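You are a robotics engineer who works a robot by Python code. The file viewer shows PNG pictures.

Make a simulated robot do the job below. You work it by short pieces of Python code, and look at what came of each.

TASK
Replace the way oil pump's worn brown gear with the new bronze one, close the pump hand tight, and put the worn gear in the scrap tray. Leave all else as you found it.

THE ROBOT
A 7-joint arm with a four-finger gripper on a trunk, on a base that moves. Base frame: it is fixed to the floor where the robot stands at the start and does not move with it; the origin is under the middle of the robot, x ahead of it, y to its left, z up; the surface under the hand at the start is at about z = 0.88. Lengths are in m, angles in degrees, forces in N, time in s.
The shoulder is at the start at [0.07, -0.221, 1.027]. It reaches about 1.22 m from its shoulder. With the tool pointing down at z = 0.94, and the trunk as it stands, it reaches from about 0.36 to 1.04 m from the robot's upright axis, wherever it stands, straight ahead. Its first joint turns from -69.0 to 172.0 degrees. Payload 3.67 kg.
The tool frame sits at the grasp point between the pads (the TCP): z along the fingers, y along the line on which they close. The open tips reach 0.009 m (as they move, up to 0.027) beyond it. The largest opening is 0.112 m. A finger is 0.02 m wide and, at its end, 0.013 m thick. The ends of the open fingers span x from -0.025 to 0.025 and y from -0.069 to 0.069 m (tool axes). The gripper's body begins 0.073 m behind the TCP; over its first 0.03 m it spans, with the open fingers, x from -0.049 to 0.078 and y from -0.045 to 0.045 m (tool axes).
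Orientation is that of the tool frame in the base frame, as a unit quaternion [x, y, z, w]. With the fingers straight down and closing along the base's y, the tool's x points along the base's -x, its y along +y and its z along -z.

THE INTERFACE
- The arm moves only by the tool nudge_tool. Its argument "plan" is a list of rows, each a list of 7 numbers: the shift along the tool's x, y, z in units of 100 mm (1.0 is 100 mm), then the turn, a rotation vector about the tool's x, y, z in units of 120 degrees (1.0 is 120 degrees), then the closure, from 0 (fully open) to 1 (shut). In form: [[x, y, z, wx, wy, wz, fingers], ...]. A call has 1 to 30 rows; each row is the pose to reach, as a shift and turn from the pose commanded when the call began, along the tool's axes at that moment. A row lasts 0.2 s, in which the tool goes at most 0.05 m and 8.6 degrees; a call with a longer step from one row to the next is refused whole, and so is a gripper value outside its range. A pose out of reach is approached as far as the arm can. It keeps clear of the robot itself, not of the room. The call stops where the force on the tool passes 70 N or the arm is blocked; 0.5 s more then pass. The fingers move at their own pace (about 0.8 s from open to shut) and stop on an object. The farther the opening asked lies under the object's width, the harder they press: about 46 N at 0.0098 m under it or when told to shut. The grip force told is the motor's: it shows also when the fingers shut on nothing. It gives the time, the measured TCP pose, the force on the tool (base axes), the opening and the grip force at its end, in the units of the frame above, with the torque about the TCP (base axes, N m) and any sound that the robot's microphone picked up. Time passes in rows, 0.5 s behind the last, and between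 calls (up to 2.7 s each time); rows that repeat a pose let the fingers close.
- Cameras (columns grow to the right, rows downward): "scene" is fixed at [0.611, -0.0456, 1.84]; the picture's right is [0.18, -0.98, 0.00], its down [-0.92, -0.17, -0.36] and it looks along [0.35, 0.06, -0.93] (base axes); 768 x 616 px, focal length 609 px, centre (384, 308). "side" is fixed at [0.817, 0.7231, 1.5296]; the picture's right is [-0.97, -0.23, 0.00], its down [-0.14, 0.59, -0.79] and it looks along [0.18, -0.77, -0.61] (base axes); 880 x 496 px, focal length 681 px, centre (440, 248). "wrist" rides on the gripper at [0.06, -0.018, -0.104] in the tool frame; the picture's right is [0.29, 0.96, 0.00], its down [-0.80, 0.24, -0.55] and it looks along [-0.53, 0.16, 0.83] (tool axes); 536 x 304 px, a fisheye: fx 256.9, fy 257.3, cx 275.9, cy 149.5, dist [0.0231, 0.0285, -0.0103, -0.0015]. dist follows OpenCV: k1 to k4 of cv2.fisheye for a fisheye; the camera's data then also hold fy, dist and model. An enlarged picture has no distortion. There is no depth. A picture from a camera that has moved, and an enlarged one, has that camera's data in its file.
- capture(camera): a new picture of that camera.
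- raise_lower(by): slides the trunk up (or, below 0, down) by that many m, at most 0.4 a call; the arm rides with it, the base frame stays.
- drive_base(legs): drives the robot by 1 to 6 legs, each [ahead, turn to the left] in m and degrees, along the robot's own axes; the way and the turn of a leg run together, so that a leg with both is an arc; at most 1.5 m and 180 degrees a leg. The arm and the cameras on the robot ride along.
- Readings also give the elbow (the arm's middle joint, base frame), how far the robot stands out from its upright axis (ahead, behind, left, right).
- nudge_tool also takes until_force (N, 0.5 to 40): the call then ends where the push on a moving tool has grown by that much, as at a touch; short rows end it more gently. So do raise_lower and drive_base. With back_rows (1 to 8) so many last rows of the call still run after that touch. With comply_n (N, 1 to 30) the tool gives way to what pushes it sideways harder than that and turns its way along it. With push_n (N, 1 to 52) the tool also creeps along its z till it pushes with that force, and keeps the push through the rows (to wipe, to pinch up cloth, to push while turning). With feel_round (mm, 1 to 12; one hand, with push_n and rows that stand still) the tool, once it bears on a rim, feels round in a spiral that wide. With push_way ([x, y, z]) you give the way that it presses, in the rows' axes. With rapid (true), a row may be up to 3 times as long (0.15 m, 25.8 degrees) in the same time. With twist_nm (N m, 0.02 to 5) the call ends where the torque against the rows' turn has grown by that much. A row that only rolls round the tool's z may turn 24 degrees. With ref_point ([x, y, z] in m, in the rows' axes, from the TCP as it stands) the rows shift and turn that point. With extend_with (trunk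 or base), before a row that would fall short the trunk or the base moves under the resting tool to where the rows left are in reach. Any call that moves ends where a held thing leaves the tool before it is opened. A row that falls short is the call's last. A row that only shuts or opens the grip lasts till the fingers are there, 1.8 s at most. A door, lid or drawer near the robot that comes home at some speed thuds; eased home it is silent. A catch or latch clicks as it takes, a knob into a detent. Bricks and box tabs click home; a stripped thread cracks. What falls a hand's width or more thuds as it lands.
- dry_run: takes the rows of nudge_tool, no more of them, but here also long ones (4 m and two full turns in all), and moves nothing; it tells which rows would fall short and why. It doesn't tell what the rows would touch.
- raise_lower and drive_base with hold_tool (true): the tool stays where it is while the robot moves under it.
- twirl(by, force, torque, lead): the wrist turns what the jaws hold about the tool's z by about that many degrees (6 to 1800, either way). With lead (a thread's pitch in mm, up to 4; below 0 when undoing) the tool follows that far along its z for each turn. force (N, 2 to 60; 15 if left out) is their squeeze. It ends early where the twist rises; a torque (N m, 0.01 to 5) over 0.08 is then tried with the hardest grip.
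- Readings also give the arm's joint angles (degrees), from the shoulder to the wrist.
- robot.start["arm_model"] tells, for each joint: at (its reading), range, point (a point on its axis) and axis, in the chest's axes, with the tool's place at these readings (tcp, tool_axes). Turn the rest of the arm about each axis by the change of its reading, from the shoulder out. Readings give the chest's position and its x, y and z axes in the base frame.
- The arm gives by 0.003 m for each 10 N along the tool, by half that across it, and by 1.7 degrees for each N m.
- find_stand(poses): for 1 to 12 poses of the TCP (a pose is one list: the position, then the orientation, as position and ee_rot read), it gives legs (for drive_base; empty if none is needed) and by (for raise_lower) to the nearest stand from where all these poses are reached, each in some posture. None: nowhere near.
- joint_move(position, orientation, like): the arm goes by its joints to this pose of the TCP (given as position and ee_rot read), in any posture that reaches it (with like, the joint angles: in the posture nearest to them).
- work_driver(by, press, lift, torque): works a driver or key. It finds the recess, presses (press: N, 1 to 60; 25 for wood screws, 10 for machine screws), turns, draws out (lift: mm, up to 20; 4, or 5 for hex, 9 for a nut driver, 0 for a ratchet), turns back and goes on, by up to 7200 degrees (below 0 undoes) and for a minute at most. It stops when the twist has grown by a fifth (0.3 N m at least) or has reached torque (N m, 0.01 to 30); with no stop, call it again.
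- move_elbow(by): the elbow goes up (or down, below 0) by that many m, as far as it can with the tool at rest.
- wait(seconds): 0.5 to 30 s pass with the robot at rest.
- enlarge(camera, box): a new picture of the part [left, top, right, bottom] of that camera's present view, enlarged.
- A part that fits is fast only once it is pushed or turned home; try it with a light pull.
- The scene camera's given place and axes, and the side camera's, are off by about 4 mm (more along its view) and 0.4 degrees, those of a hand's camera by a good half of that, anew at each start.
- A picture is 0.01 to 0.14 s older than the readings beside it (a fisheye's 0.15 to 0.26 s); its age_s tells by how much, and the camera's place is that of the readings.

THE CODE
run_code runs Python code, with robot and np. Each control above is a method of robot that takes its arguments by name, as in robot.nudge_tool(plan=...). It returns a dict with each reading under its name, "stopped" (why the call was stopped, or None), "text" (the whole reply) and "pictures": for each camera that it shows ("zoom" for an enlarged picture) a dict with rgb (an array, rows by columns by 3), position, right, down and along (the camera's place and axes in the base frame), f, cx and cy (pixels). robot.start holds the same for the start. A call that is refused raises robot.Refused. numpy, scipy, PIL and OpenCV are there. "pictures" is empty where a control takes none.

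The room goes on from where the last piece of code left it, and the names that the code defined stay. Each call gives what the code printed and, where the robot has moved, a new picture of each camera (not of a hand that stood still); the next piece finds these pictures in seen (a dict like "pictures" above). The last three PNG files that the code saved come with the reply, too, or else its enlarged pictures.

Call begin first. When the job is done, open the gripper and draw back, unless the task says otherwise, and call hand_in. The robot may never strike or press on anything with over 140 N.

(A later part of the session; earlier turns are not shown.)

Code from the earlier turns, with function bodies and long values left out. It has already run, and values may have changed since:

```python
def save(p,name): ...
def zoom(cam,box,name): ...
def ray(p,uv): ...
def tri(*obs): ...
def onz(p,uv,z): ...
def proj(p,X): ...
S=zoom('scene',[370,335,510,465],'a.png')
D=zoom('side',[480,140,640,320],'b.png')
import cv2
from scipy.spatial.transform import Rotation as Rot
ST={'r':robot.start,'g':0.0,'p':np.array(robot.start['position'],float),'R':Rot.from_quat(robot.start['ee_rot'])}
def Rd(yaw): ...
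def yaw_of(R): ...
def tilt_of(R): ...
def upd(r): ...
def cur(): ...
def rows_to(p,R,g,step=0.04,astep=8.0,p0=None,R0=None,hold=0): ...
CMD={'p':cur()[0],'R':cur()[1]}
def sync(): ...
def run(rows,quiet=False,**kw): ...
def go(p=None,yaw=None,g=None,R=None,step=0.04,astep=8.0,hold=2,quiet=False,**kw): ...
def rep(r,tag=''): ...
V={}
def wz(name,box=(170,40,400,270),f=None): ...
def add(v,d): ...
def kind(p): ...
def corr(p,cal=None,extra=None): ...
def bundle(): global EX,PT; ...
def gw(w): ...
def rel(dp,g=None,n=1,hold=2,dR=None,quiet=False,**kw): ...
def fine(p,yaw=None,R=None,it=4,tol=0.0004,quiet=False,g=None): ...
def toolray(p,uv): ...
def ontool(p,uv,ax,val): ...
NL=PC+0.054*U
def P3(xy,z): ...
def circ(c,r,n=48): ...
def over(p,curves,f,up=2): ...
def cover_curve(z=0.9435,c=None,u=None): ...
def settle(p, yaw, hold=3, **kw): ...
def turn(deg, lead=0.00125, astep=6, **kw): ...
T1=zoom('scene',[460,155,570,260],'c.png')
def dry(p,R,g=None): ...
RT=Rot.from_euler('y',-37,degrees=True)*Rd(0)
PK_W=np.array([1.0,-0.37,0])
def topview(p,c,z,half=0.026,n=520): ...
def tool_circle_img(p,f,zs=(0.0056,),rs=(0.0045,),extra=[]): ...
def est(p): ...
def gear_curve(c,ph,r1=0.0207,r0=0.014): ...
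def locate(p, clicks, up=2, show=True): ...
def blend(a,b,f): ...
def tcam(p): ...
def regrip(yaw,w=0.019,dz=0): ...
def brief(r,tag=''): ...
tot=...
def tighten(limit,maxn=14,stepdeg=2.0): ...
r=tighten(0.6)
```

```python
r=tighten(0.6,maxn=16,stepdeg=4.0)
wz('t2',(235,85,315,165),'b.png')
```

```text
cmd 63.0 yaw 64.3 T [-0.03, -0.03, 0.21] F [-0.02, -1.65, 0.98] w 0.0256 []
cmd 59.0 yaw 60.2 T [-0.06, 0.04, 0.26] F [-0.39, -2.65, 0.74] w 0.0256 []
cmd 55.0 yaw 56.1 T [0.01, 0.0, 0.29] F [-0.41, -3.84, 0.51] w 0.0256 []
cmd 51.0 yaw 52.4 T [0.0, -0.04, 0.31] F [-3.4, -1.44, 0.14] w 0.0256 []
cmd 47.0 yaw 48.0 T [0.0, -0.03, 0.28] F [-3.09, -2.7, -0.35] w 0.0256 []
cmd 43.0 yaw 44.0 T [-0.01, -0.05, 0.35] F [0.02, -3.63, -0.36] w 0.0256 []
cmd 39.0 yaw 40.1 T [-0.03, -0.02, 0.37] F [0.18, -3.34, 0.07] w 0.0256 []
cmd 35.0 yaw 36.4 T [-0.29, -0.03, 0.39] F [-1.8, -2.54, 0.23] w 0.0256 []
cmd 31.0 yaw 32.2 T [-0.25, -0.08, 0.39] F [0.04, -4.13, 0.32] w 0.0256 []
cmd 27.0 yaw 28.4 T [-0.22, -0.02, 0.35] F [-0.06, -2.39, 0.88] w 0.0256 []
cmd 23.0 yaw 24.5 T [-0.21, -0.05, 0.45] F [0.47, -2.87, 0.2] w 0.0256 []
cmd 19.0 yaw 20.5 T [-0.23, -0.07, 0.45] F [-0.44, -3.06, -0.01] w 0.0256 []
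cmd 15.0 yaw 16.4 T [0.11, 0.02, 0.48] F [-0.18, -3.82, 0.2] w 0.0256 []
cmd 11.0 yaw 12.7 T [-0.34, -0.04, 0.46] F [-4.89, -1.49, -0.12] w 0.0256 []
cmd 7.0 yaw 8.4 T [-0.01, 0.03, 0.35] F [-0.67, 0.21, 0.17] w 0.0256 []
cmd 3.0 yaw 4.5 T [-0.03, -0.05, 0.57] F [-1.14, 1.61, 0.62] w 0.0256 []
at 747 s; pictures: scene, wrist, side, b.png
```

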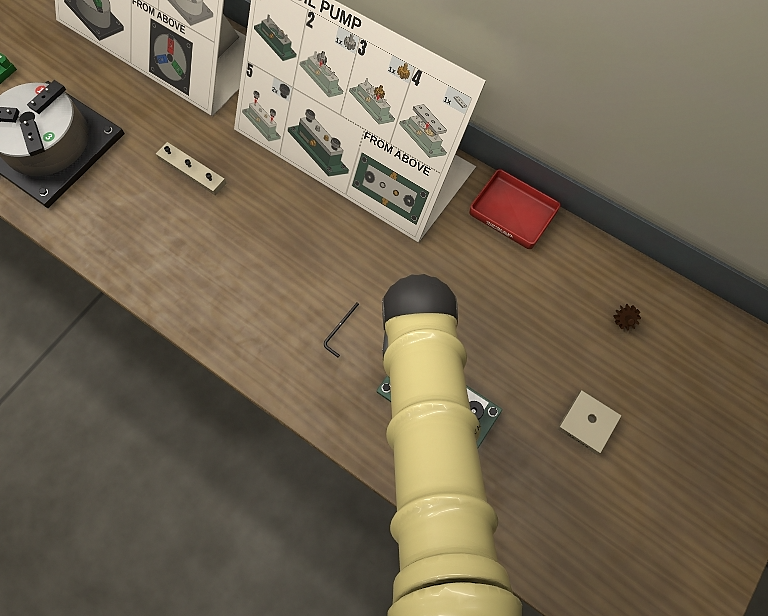

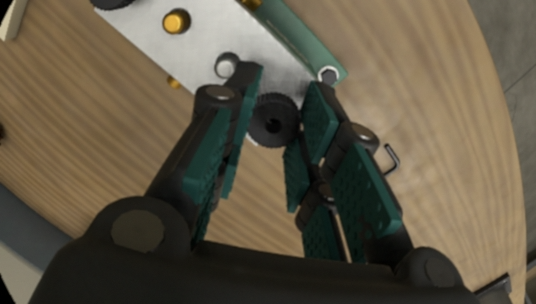

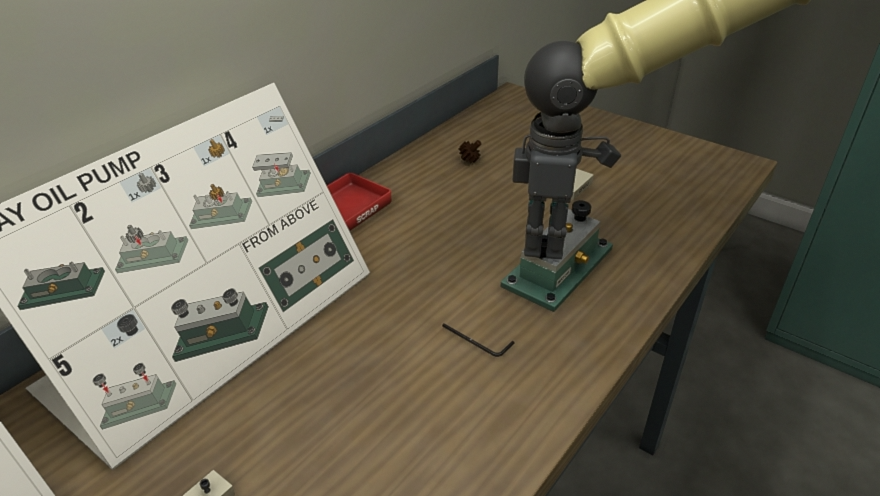

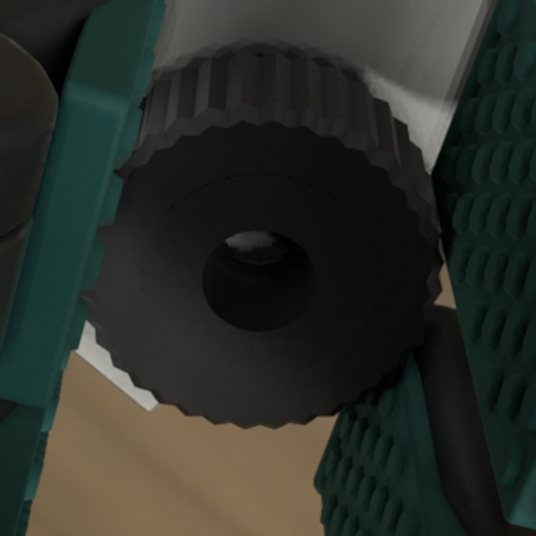

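```python
rel([0,0,0],g=gw(0.042),hold=4,quiet=True)
rel([0,0,0.035],step=0.01,quiet=True)
sync()
NRt=np.array([0.8078,-0.1354,0])
go(P3(NRt,1.012),yaw=110,step=0.03,hold=3)
CMD['p']=0.5*CMD['p']+0.5*cur()[0]
go(P3(NRt,0.979),yaw=110,step=0.008,hold=3)
r=rel([0,0,0],g=gw(0.022),hold=5)
F=np.array(r['mean force']); 
if np.linalg.norm(F[:2])>2.5:
    rel([0,0,0],g=gw(0.031),hold=2,quiet=True); rel(np.r_[F[:2]*0.0002,0],hold=1,quiet=True)
r=rel([0,0,0],g=1.0,hold=5)
wz('t3',(235,85,315,165),'a.png')
r=tighten(0.54,maxn=26,stepdeg=4.0)
wz('t4',(235,85,315,165),'b.png')
```

```text
t 752.8 p [ 0.8059 -0.137   1.0103] yaw 110.1 tilt [-0.1  0.2] F [-0.08, 0.25, 0.0] T [0.04, 0.0, 0.02] w 0.0417 gf 0.1 j7 -80.0  
    err mm [-1.9 -1.6 -1.7] deg [0.23 0.12 0.11]
 t 754.5 p [ 0.8091 -0.1352  0.979 ] yaw 110.1 tilt [-0.2  0.1] F [0.08, 0.0, 0.09] T [-0.02, 0.01, -0.02] w 0.0417 gf 0.1 j7 -79.6  
    err mm [1.3 0.2 0. ] deg [0.13 0.19 0.11]
 t 756.1 p [ 0.8083 -0.1354  0.9789] yaw 110.1 tilt [-0.2  0.1] F [-0.9, -0.1, 0.16] T [-0.02, -0.03, 0.0] w 0.0262 gf 16.6 j7 -79.5  
    err mm [ 0.5  0.  -0.1] deg [0.13 0.19 0.11]
 t 757.7 p [ 0.8083 -0.1354  0.9789] yaw 110.1 tilt [-0.2  0.1] F [-3.21, -2.06, 0.74] T [-0.01, -0.03, -0.03] w 0.0262 gf 43.6 j7 -79.5  
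    err mm [ 0.5  0.  -0.1] deg [0.13 0.19 0.11]
cmd 106.0 yaw 106.4 T [0.01, 0.09, 0.14] F [-4.34, -1.33, 0.19] w 0.0257 []
cmd 102.0 yaw 102.7 T [-0.03, 0.03, 0.18] F [-5.11, 0.25, -0.31] w 0.0257 []
cmd 98.0 yaw 98.7 T [0.0, -0.03, 0.17] F [-1.51, 0.69, -0.17] w 0.0253 []
cmd 94.0 yaw 94.8 T [0.02, -0.05, 0.21] F [-3.9, 0.52, 0.82] w 0.0253 []
cmd 90.0 yaw 90.6 T [-0.02, 0.01, 0.26] F [-4.36, 0.89, 0.91] w 0.0253 []
cmd 86.0 yaw 86.9 T [-0.03, -0.02, 0.29] F [-3.36, 0.02, 0.21] w 0.0253 []
cmd 82.0 yaw 82.8 T [-0.03, 0.0, 0.26] F [-4.43, 0.17, 0.11] w 0.0253 []
cmd 78.0 yaw 78.6 T [-0.01, -0.04, 0.28] F [-1.68, 1.42, -0.23] w 0.0253 []
cmd 74.0 yaw 74.9 T [0.0, -0.06, 0.37] F [-4.61, -0.04, 0.16] w 0.0253 []
cmd 70.0 yaw 71.2 T [0.02, -0.03, 0.32] F [-4.45, -0.18, 0.54] w 0.0253 []
cmd 66.0 yaw 66.6 T [0.01, 0.0, 0.36] F [-1.65, 0.92, 0.16] w 0.0253 []
cmd 62.0 yaw 62.7 T [-0.01, 0.01, 0.39] F [-4.45, -0.09, 0.37] w 0.0253 []
cmd 58.0 yaw 58.9 T [-0.03, 0.0, 0.41] F [-4.18, 0.84, 0.22] w 0.0257 []
cmd 54.0 yaw 54.9 T [-0.04, 0.04, 0.41] F [-1.55, 1.04, 0.49] w 0.0257 []
cmd 50.0 yaw 51.2 T [-0.02, -0.02, 0.39] F [-1.34, 1.32, -0.34] w 0.0257 []
cmd 46.0 yaw 47.4 T [-0.06, 0.02, 0.44] F [-5.07, 0.3, -0.38] w 0.0257 []
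cmd 42.0 yaw 43.3 T [-0.01, 0.01, 0.52] F [-1.49, 1.53, 0.12] w 0.0257 []
cmd 38.0 yaw 39.2 T [-0.03, 0.0, 0.52] F [-4.64, 0.22, -0.06] w 0.0257 []
cmd 34.0 yaw 35.3 T [0.04, 0.01, 0.54] F [-1.34, 1.19, -0.15] w 0.0257 []
cmd 30.0 yaw 31.1 T [-0.01, -0.04, 0.53] F [-1.23, -0.33, 0.2] w 0.0257 []
cmd 26.0 yaw 26.7 T [-0.02, 0.0, 0.27] F [-1.54, 1.1, 0.11] w 0.0257 []
cmd 22.0 yaw 22.6 T [-0.08, 0.04, 0.2] F [-5.0, 1.12, -0.11] w 0.0254 []
cmd 18.0 yaw 18.8 T [0.01, -0.02, 0.41] F [-1.37, 0.26, 0.26] w 0.0254 []
cmd 14.0 yaw 15.2 T [0.05, 0.0, 0.53] F [-0.81, 0.92, 0.68] w 0.0254 []
cmd 10.0 yaw 11.4 T [-0.02, 0.0, 0.55] F [-0.95, 0.97, 0.69] w 0.0257 []
at 791 s; pictures: scene, wrist, side, a.png, b.png
```

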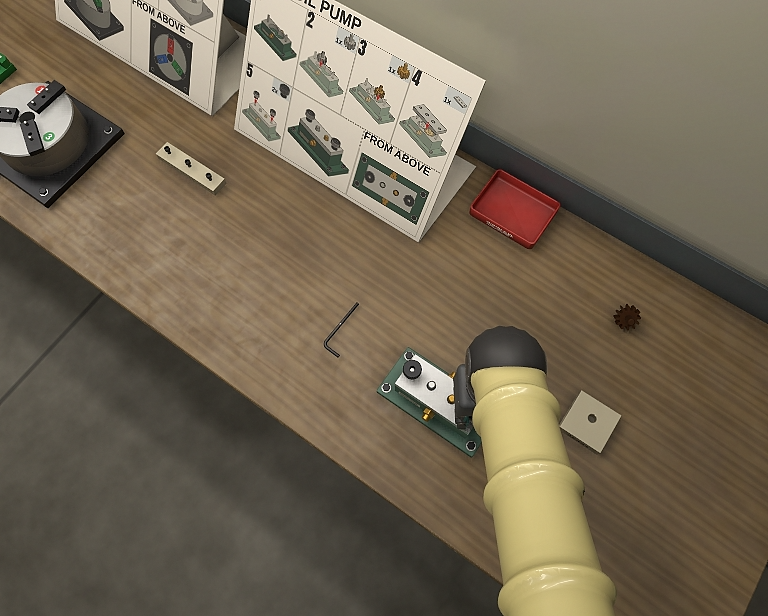

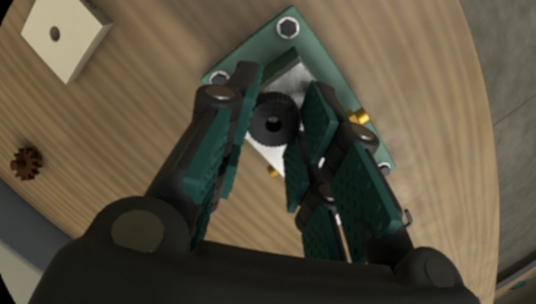

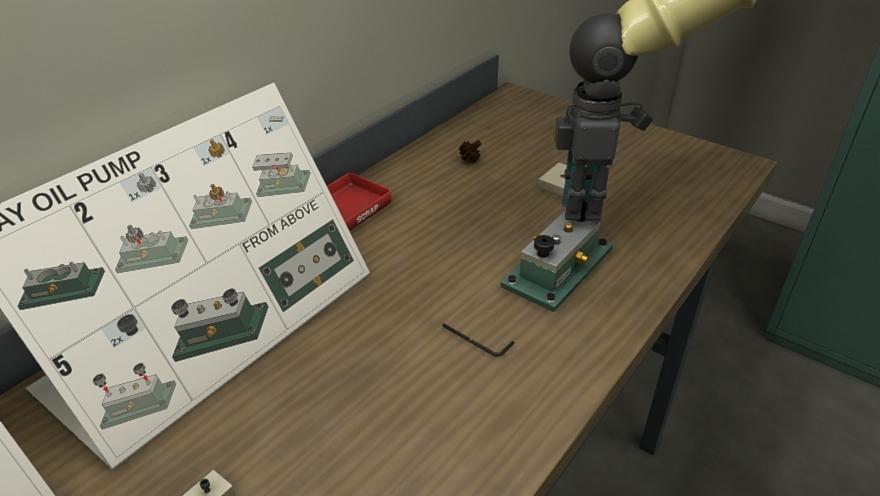

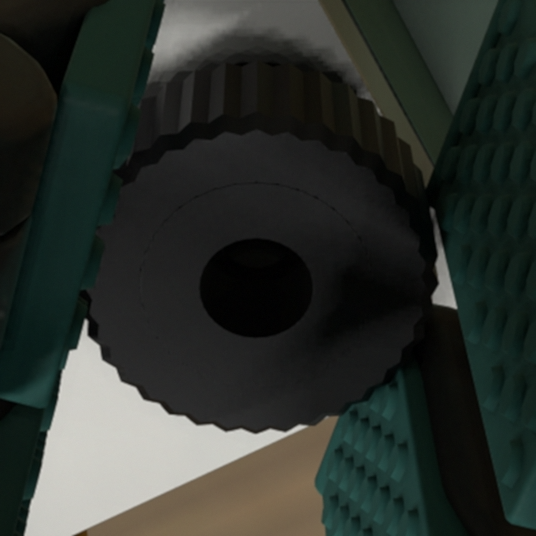

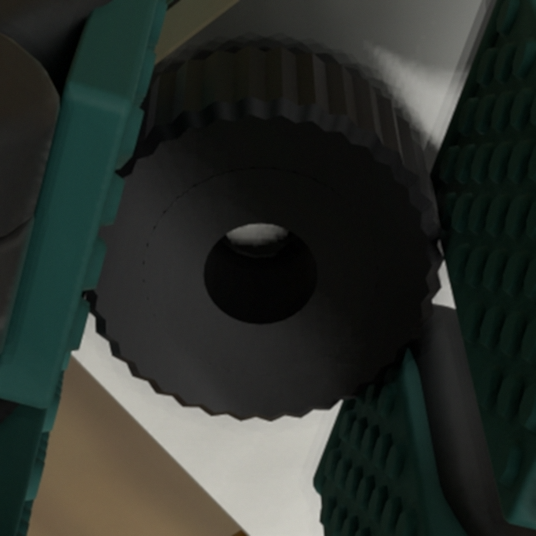

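```python
print(ST['r']['text'])
rel([0,0,0],g=gw(0.042),hold=4,quiet=True)
rel([0,0,0.05],step=0.01,quiet=True)
sync()
go([0.80,-0.30,1.06],yaw=20,step=0.03,hold=3)
def g32(p): return cv2.cvtColor(np.asarray(p['rgb']).astype(np.uint8),cv2.COLOR_RGB2GRAY).astype(np.float32)
def shift(a,b,box):
    x0,y0,x1,y1=box; A=np.log(a[y0:y1,x0:x1]+10); B=np.log(b[y0:y1,x0:x1]+10); W=np.eye(2,3,dtype=np.float32)
    cc,W=cv2.findTransformECC(A,B,W,cv2.MOTION_TRANSLATION,(3,200,1e-7),None,3); return W[:,2].round(2),round(cc,3)
def compare():
    D2=zoom('side',[480,140,640,320],'a.png'); S2=zoom('scene',[370,335,510,465],'b.png')
    for n,bx in {'nutR top':(468,160,530,200),'nutL top':(365,258,415,300),'bolt':(398,412,432,448),'coverL':(400,335,450,365)}.items(): print('side',n,shift(g32(D),g32(D2),bx))
    for n,bx in {'nutR':(495,305,597,400),'nutL':(203,112,303,200),'bolt':(505,500,558,552)}.items(): print('scene',n,shift(g32(S),g32(S2),bx))
    print('px per mm up', proj(corr(D),P3(NL,0.9687))-proj(corr(D),P3(NL,0.9677)), proj(corr(S),P3(NL,0.9687))-proj(corr(S),P3(NL,0.9677)))
    return D2,S2
D2,S2=compare()
```

```text
clock: 790.7
position: [0.8075, -0.1348, 0.9791]
ee_rot: [-0.099, 0.995, 0.004, -0.001]
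force: [-1.2, 0.9, 0.1]
mean force: [-0.95, 0.97, 0.69]
wrist_torque: [-0.02, 0.0, 0.55]
grip_width: 0.0257
grip_force: 42.7
joint angles: [145.7, -1.0, 8.3, 89.3, -4.0, -56.6, -1.8]
elbow: [0.3903, -0.2076, 1.4331]
joints allow a turn about the tool's z of: [60.0, -210.0]
trunk travel left (down, up): [-0.473, 0.367]
robot x, y, heading: [0.0033, 0.0025, -0.1]
stands out: [0.867, 0.28, 0.3, 0.3]
chest position: [-0.0005, -0.0002, 1.0243]
chest axes: [[1.0, 0.0, -0.0001], [0.0, 1.0, 0.0002], [0.0001, -0.0002, 1.0]]
 t 795.8 p [ 0.7986 -0.302   1.0617] yaw 19.9 tilt [0. 0.] F [0.11, -0.15, -0.3] T [0.0, -0.01, -0.02] w 0.0423 gf 0.2 j7 -17.4  
    err mm [-1.4 -2.   1.7] deg [ 0.    0.   -0.08]
side nutR top (array([-0.01,  0.14], dtype=float32), 0.977)
side nutL top (array([-0.04,  0.16], dtype=float32), 0.977)
side bolt (array([0.01, 0.  ], dtype=float32), 1.0)
side coverL (array([0.58, 0.53], dtype=float32), 0.995)
scene nutR (array([-0.03,  0.08], dtype=float32), 0.997)
scene nutL (array([-0.02, -0.02], dtype=float32), 0.954)
scene bolt (array([-0.01, -0.01], dtype=float32), 1.0)
px per mm up [ 0.1696 -1.6051] [ 0.1278 -0.8489]
at 796 s; pictures: scene, wrist, side, a.png, b.png
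```

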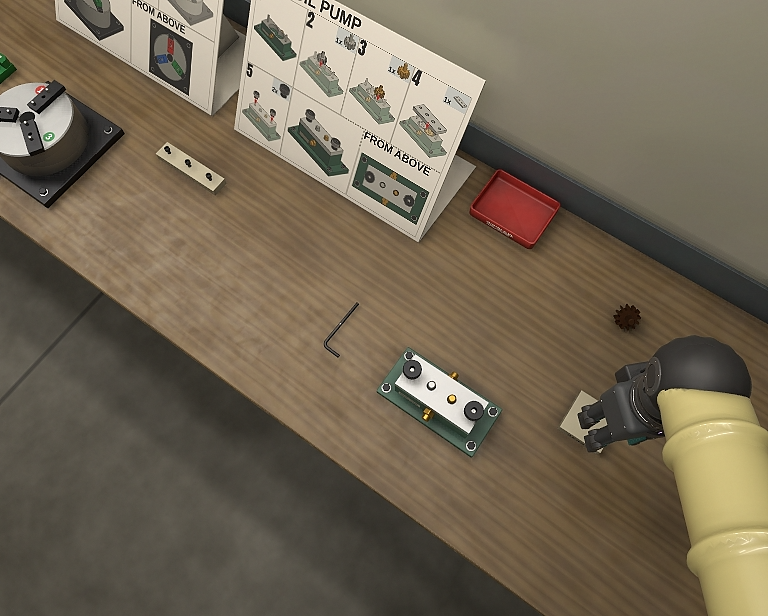

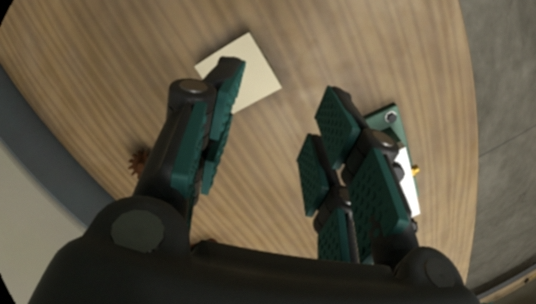

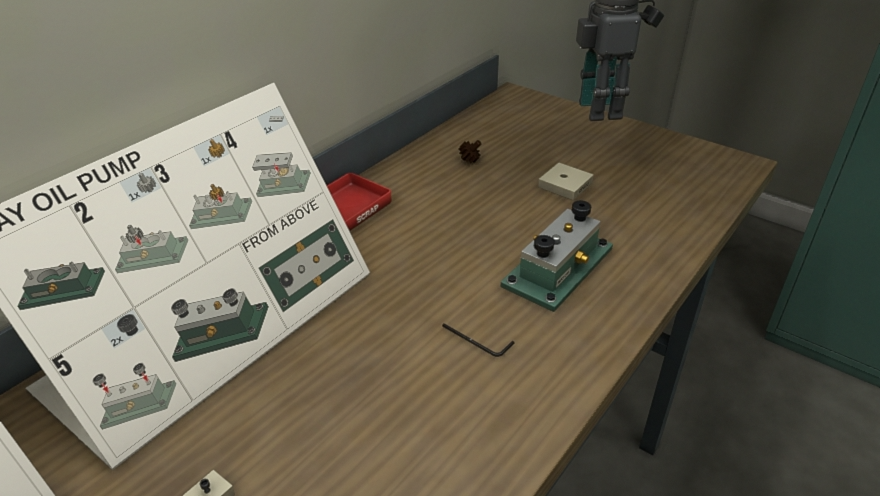

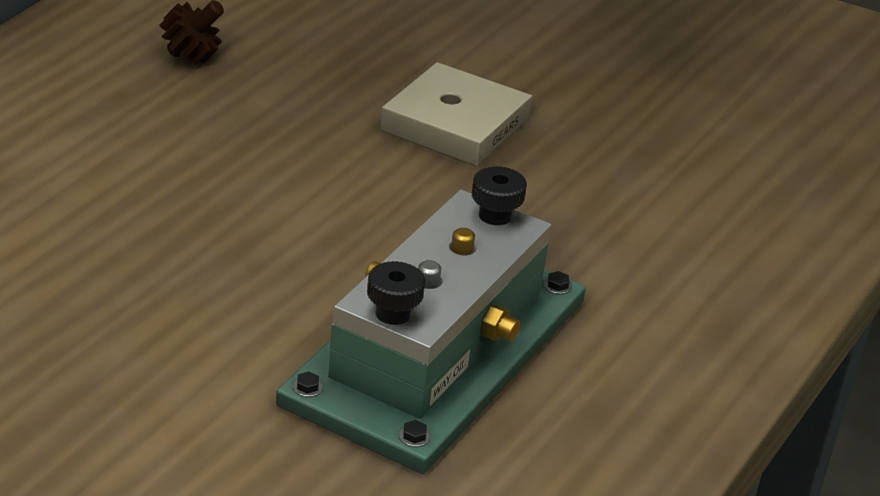

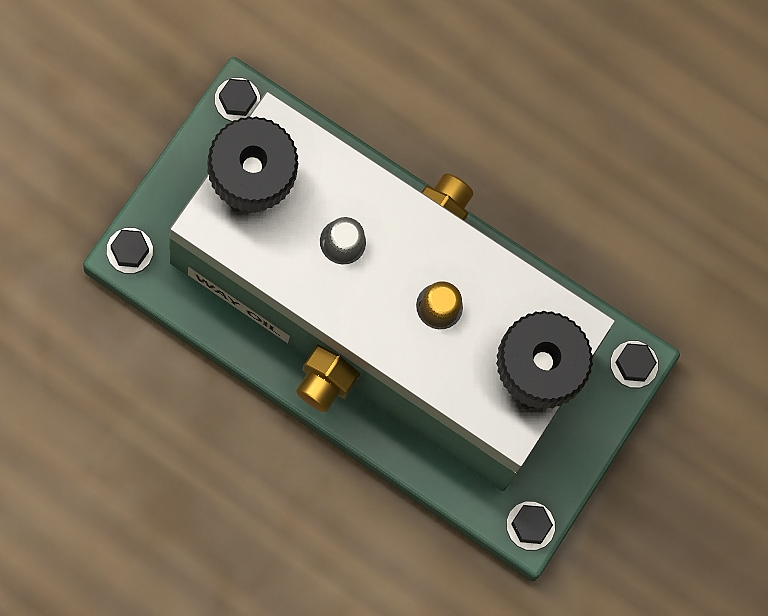

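```python
Wp=np.array([0.9990,-0.3683,0.9282]); zt=RT.apply([0,0,1])
sync()
go(Wp-0.05*zt+[0,0,0.05],R=RT,g=gw(0.03),step=0.03,astep=6,hold=3)
CMD['p']=0.4*CMD['p']+0.6*cur()[0]
go(Wp-0.04*zt,R=RT,step=0.015,hold=3)
CMD['p']=0.5*CMD['p']+0.5*cur()[0]
go(Wp,R=RT,step=0.003,hold=0,until_force=3)
p=wz('wp2',(210,40,350,180)); blend(V['wpark'],p,'a.png')
```

```text
t 798.2 p [ 0.9684 -0.3664  1.0194] yaw 0.5 tilt [34.3  0.1] F [0.27, 0.0, -0.03] T [-0.01, 0.05, 0.03] w 0.0308 gf 0.0 j7 -6.1  
    err mm [-0.5  1.9  1.3] deg [-0.15  0.28  0.43]
 t 799.9 p [ 0.9759 -0.3685  0.9597] yaw 0.5 tilt [34.3  0.1] F [-0.14, 0.2, -0.05] T [0.04, -0.01, 0.02] w 0.0308 gf 0.0 j7 -6.3  
    err mm [ 1.  -0.2 -0.4] deg [-0.15  0.28  0.43]
 t 803.2 p [ 0.9998 -0.3664  0.9274] yaw 0.5 tilt [34.3  0.1] F [-0.3, 0.5, 0.9] T [-0.01, 0.03, -0.01] w 0.0308 gf 0.1 j7 -6.5  
    err mm [ 0.8  1.9 -0.8] deg [-0.15  0.28  0.43]
at 803 s; pictures: scene, wrist, side, a.png
```

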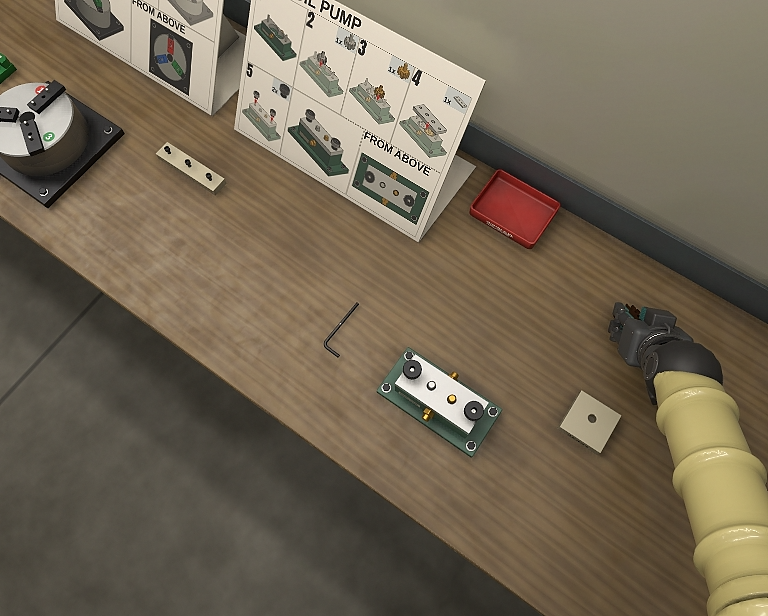

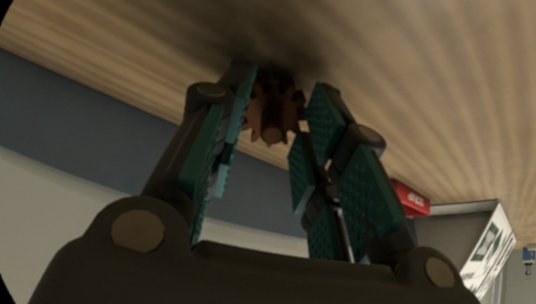

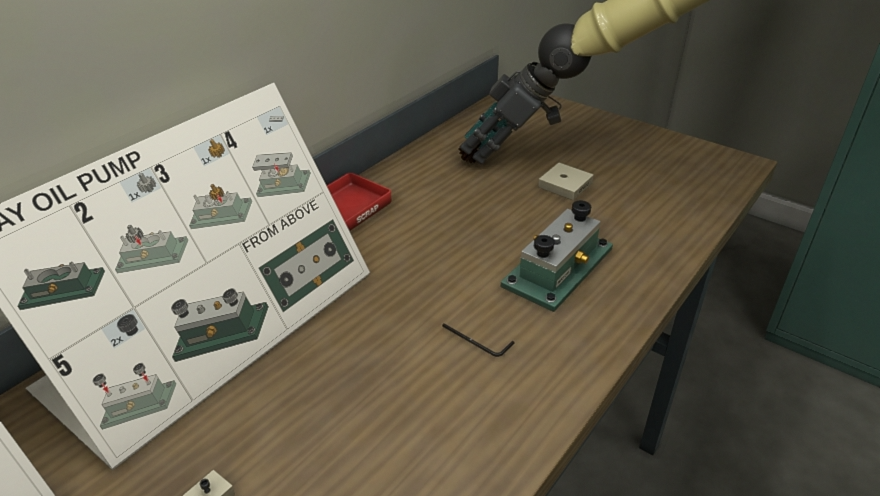

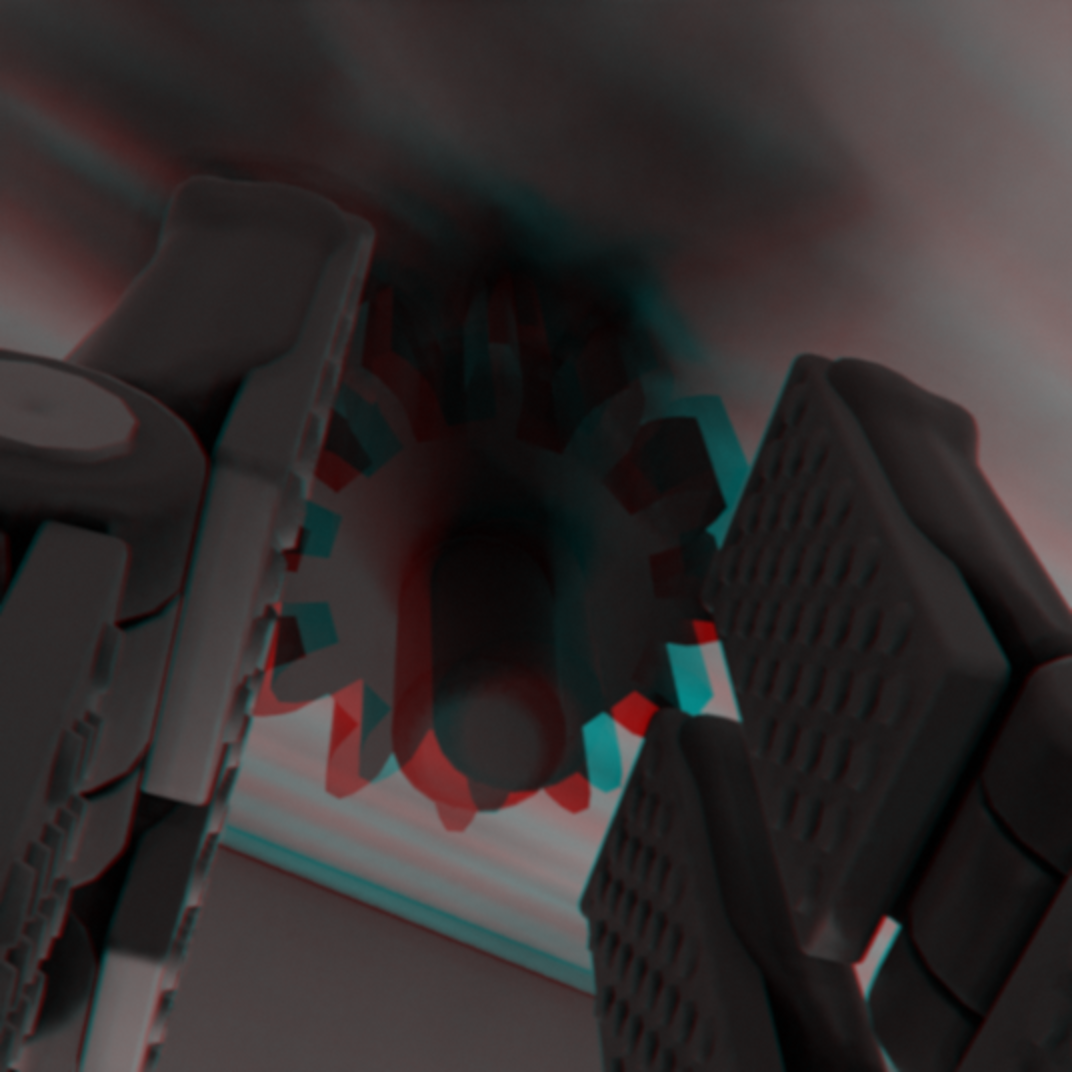

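```python
e0=ontool(tcam(V['wpark']),(516/2,712/2),2,0.0056); e1=ontool(tcam(V['wp2']),(478/2,735/2),2,0.0056); print(e0*1000,e1*1000)
e=e1-np.array([0.0003,-0.0005,0.0056])
rel(CMD['R'].apply([e[0],e[1],0]),g=gw(0.018),hold=3)
for w in [0.012,0.008,0.005,0.001]:
    rel([0,0,0],g=gw(w),hold=4,quiet=w>0.002)
rel([0,0,0.03],step=0.005,hold=3)
c=proj(corr(robot.start['pictures']['side']),P3(PK_W,0.94))
zoom('side',[int(c[0]-50),int(c[1]-35),int(c[0]+40),int(c[1]+35)],'a.png')
tc=corr(T1)
cs=[onz(tc,uv,0.908) for uv in [(125,303),(290,83),(655,290),(490,527)]]; print(np.array(cs),np.mean(cs,0))
print(onz(tc,(470,558),0.8835),onz(tc,(385,320),0.887))
```

```text
[0.0523 1.0791 5.6   ] [-2.5056 -1.2839  5.6   ]
 t 804.1 p [ 1.0016 -0.3673  0.9288] yaw 0.5 tilt [34.2 -0. ] F [-0.07, 0.08, 0.01] T [0.03, 0.0, 0.0] w 0.0183 gf 0.0 j7 -6.5  
    err mm [ 0.4  1.8 -1.1] deg [-0.22  0.38  0.29]
 t 814.7 p [ 1.001  -0.3676  0.9284] yaw 0.2 tilt [34.5  0.2] F [0.04, 0.05, 0.0] T [-0.01, 0.04, 0.01] w 0.0054 gf 19.0 j7 -6.5  
    err mm [-0.2  1.5 -1.5] deg [0.04 0.02 0.25]
 t 816.8 p [ 1.0006 -0.3672  0.9591] yaw 0.2 tilt [34.5  0.2] F [0.06, 0.25, -1.47] T [0.01, 0.03, 0.03] w 0.0054 gf 19.0 j7 -6.5  
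    err mm [-0.6  1.9 -0.8] deg [0.04 0.02 0.25]
[[ 1.1764 -0.0879  0.908 ]
 [ 1.262  -0.1269  0.908 ]
 [ 1.21   -0.2426  0.908 ]
 [ 1.1223 -0.2022  0.908 ]] [ 1.1927 -0.1649  0.908 ]
[ 1.1243 -0.2016  0.8835] [ 1.1979 -0.1674  0.887 ]
at 817 s; pictures: scene, wrist, side, a.png
```

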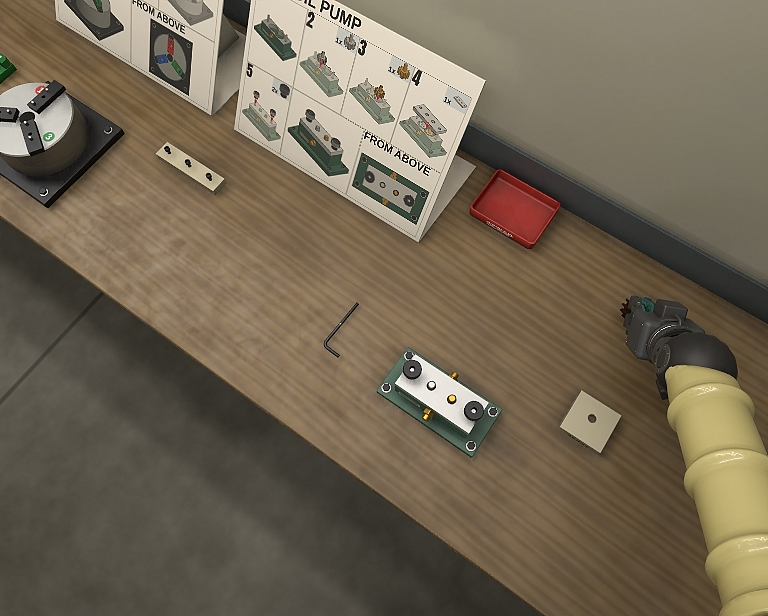

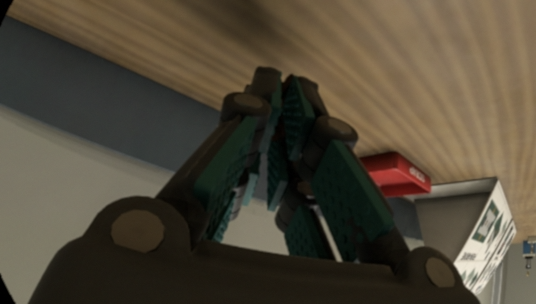

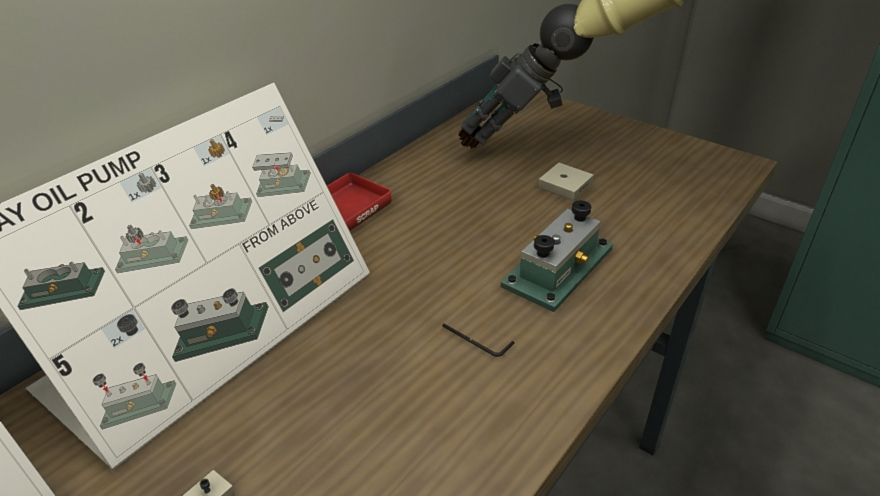

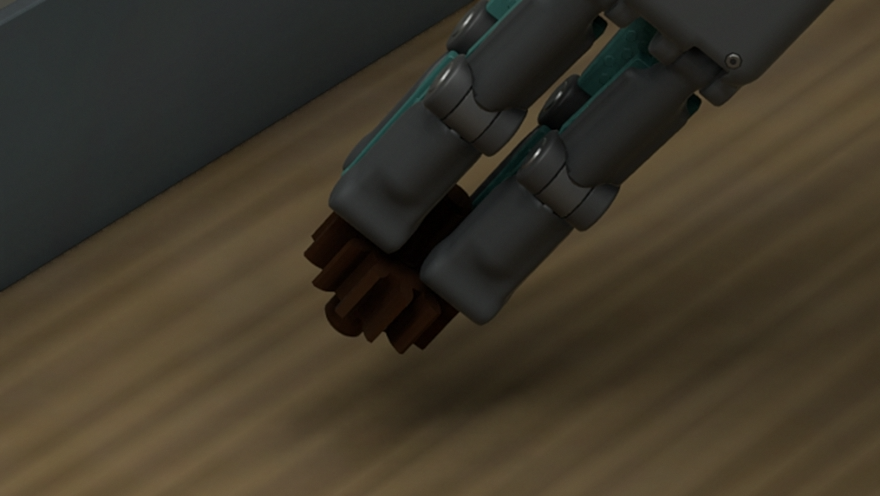

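```python
TT=np.array([1.177,-0.172,0])
rel([0,0,0],g=1.0,hold=3,quiet=True)
rel([0,0,0.035],step=0.01,quiet=True)
sync()
dry(P3(TT,0.985),RT); dry(P3(TT,0.93),RT)
go([1.10,-0.22,0.995],R=RT,step=0.02,hold=2)
go(P3(TT,0.98),R=RT,step=0.012,hold=3)
print(ST['r']['elbow'],ST['r']['joint angles'])
zoom('scene',[460,140,590,270],'a.png'); zoom('side',[300,110,440,240],'b.png')
```

```text
every row is in reach
every row is in reach
 t 826.6 p [ 1.099  -0.2216  0.993 ] yaw -0.2 tilt [34.3 -0.2] F [0.45, 0.32, -1.34] T [0.01, 0.05, -0.05] w 0.0054 gf 18.7 j7 2.4  
    err mm [-1.  -1.6 -2. ] deg [-0.04  0.17 -0.25]
 t 829.0 p [ 1.1792 -0.1737  0.9786] yaw -0.2 tilt [34.3 -0.2] F [0.38, -0.04, -0.96] T [0.01, 0.01, 0.01] w 0.0054 gf 19.1 j7 4.4  
    err mm [ 2.2 -1.7 -1.4] deg [-0.04  0.17 -0.25]
[0.5608, -0.1977, 1.1843] [112.0, -2.5, 1.6, 29.8, -3.3, -45.4, 4.4]
at 829 s; pictures: scene, wrist, side, a.png, b.png
```

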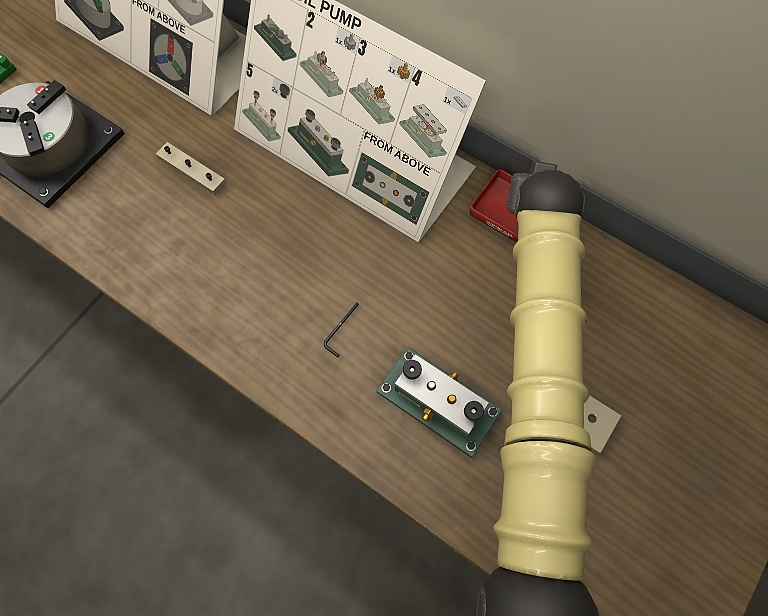

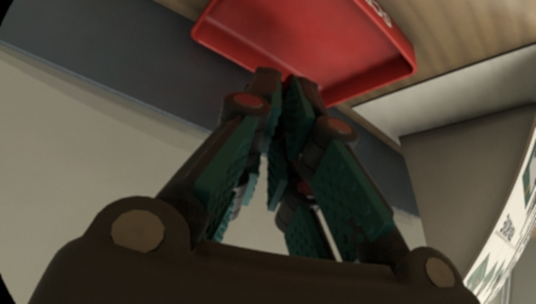

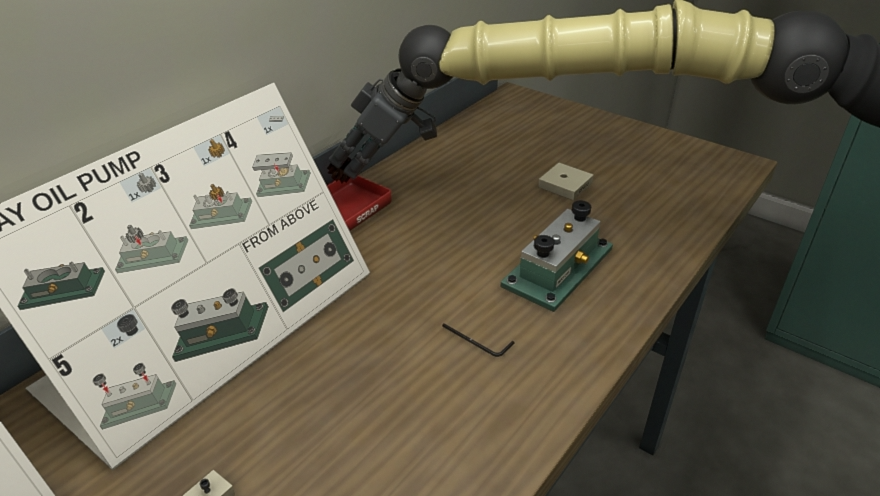

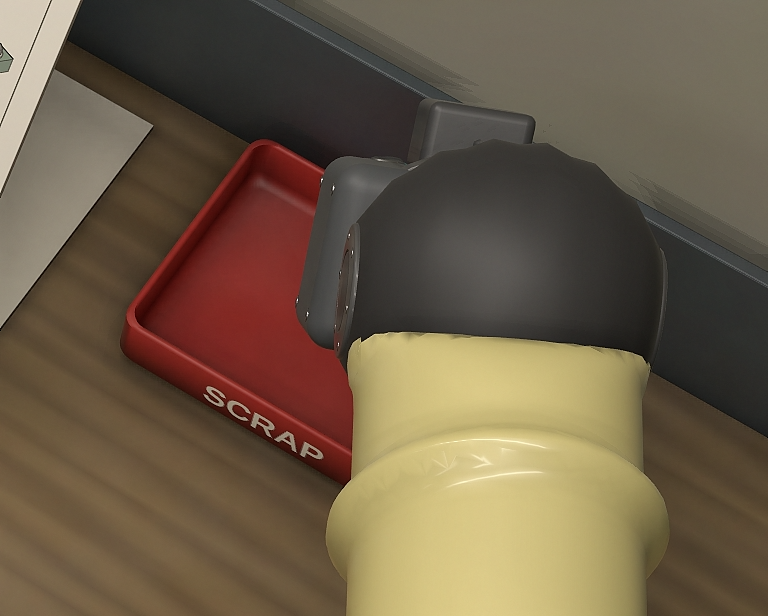

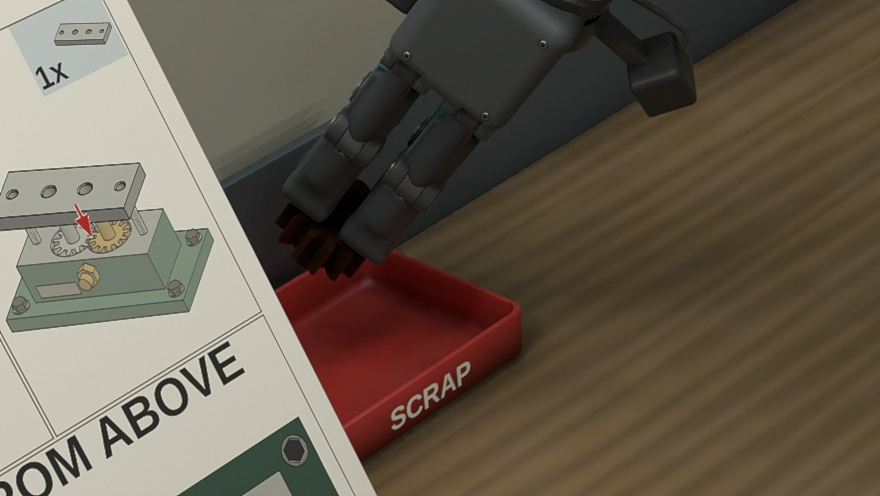

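```python
r=rel([0,0,-0.03],step=0.003,hold=0,until_force=3)
if not r['stopped']:
    r=rel([0,0,-0.025],step=0.001,hold=0,until_force=2.5)
zoom('side',[310,150,410,240],'b.png')
```

```text
t 831.6 p [ 1.1771 -0.173   0.9492] yaw -0.2 tilt [34.3 -0.2] F [-0.3, -0.3, -1.6] T [-0.02, 0.01, 0.0] w 0.0054 gf 18.9 j7 4.7  
    err mm [ 0.1 -1.  -0.8] deg [-0.04  0.17 -0.25]
 t 836.0 p [ 1.1769 -0.1745  0.9313] yaw -0.2 tilt [34.3 -0.2] F [-0.2, 0.6, -1.3] T [-0.03, 0.02, -0.02] w 0.0054 gf 18.9 j7 4.8 STOP stopped in row 19: the force on the tool changed by as much as was asked; the commanded pose now lies on the row's line, as far along as the tool got
    ["stopped in row 19: the force on the tool changed by as much as was asked; the commanded pose now lies on the row's line, as far along as the tool got"]
    err mm [0. 0. 0.] deg [0. 0. 0.]
at 836 s; pictures: scene, wrist, side, b.png
```

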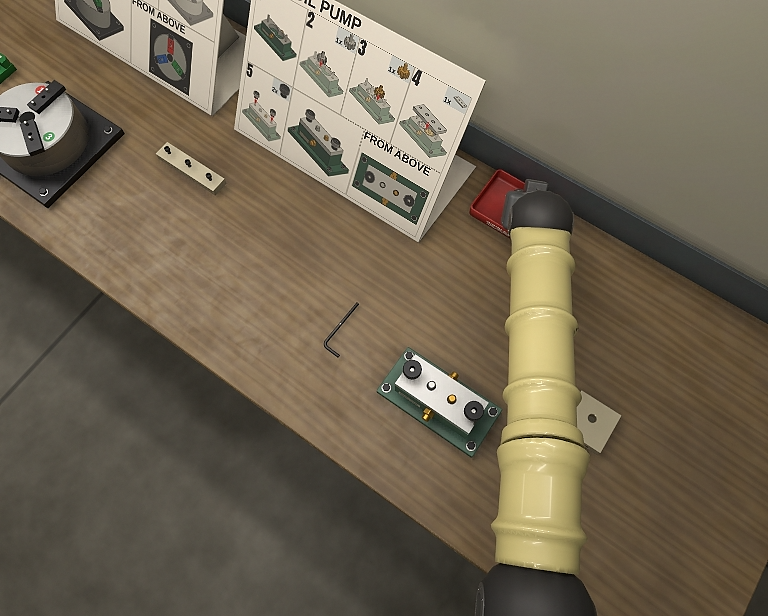

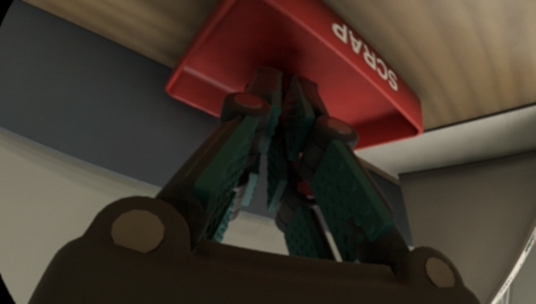

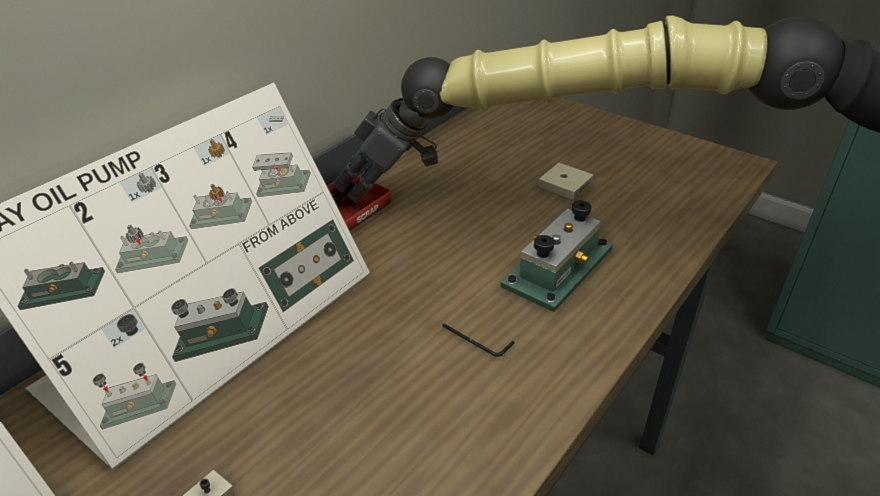

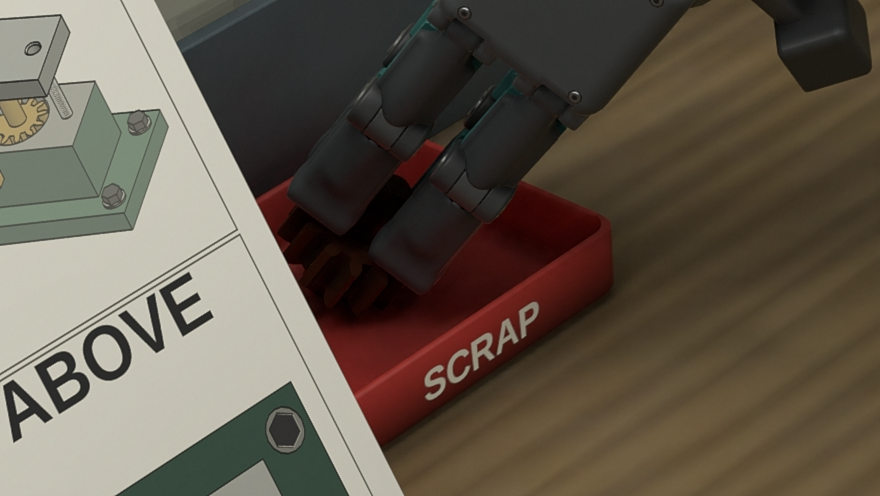

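```python
for w in [0.009,0.013,0.018,0.024]:
    rel([0,0,0],g=gw(w),hold=4,quiet=w<0.02)
rel(-0.035*CMD['R'].apply([0,0,1]),step=0.005,hold=0,until_force=4)
rel([-0.03,0,0.07],step=0.02,quiet=True)
go([0.95,-0.26,1.08],R=RT,step=0.03,quiet=True)
go([0.66,-0.30,1.08],yaw=0,g=0.0,step=0.03,astep=6,hold=3)
upd(robot.wait(seconds=2))
D2,S2=compare()
zoom('scene',[460,155,570,260],'c.png')
a=g32(robot.start['pictures']['scene']); b=g32(robot.capture(camera='scene')['pictures']['scene'])
for n,bx in {'tray':(465,190,500,235),'card':(300,100,470,240),'key':(315,295,368,365),'block':(555,425,625,458),'screws':(150,135,230,198),'chuck':(0,80,128,210)}.items(): print(n,shift(a,b,bx))
```

```text
t 841.3 p [ 1.1758 -0.1735  0.9327] yaw -0.0 tilt [34.3 -0.4] F [-0.06, -0.28, 0.05] T [0.01, -0.03, -0.01] w 0.024 gf 0.0 j7 4.8  
    err mm [-1.1  1.   1.4] deg [-0.25  0.    0.04]
 t 843.4 p [ 1.1555 -0.1737  0.9609] yaw -0.0 tilt [34.3 -0.4] F [1.0, 0.2, -0.3] T [0.01, -0.02, 0.01] w 0.024 gf 0.1 j7 5.1  
    err mm [-0.4  0.7  1.6] deg [-0.25  0.    0.04]
 t 849.7 p [ 0.6589 -0.2989  1.0795] yaw 0.1 tilt [ 0.  -0.3] F [-0.59, -0.08, -0.32] T [-0.01, 0.03, -0.01] w 0.1118 gf 0.0 j7 -2.2  
    err mm [-1.1  1.1 -0.5] deg [-0.34  0.    0.11]
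side nutR top (array([-0.03,  0.13], dtype=float32), 0.976)
side nutL top (array([-0.06,  0.13], dtype=float32), 0.977)
side bolt (array([ 0.02, -0.01], dtype=float32), 1.0)
side coverL (array([0.6, 0.5], dtype=float32), 0.995)
scene nutR (array([-0.03,  0.08], dtype=float32), 0.997)
scene nutL (array([-0.02, -0.02], dtype=float32), 0.954)
scene bolt (array([ 0.  , -0.01], dtype=float32), 1.0)
px per mm up [ 0.1696 -1.6051] [ 0.1278 -0.8489]
tray (array([ 0.01, -0.01], dtype=float32), 0.998)
card (array([0., 0.], dtype=float32), 1.0)
key (array([0., 0.], dtype=float32), 1.0)
block (array([ 0.04, -0.13], dtype=float32), 0.852)
screws (array([-0.  , -0.01], dtype=float32), 1.0)
chuck (array([ 0., -0.], dtype=float32), 1.0)
at 852 s; pictures: scene, wrist, side, a.png, b.png, c.png
```

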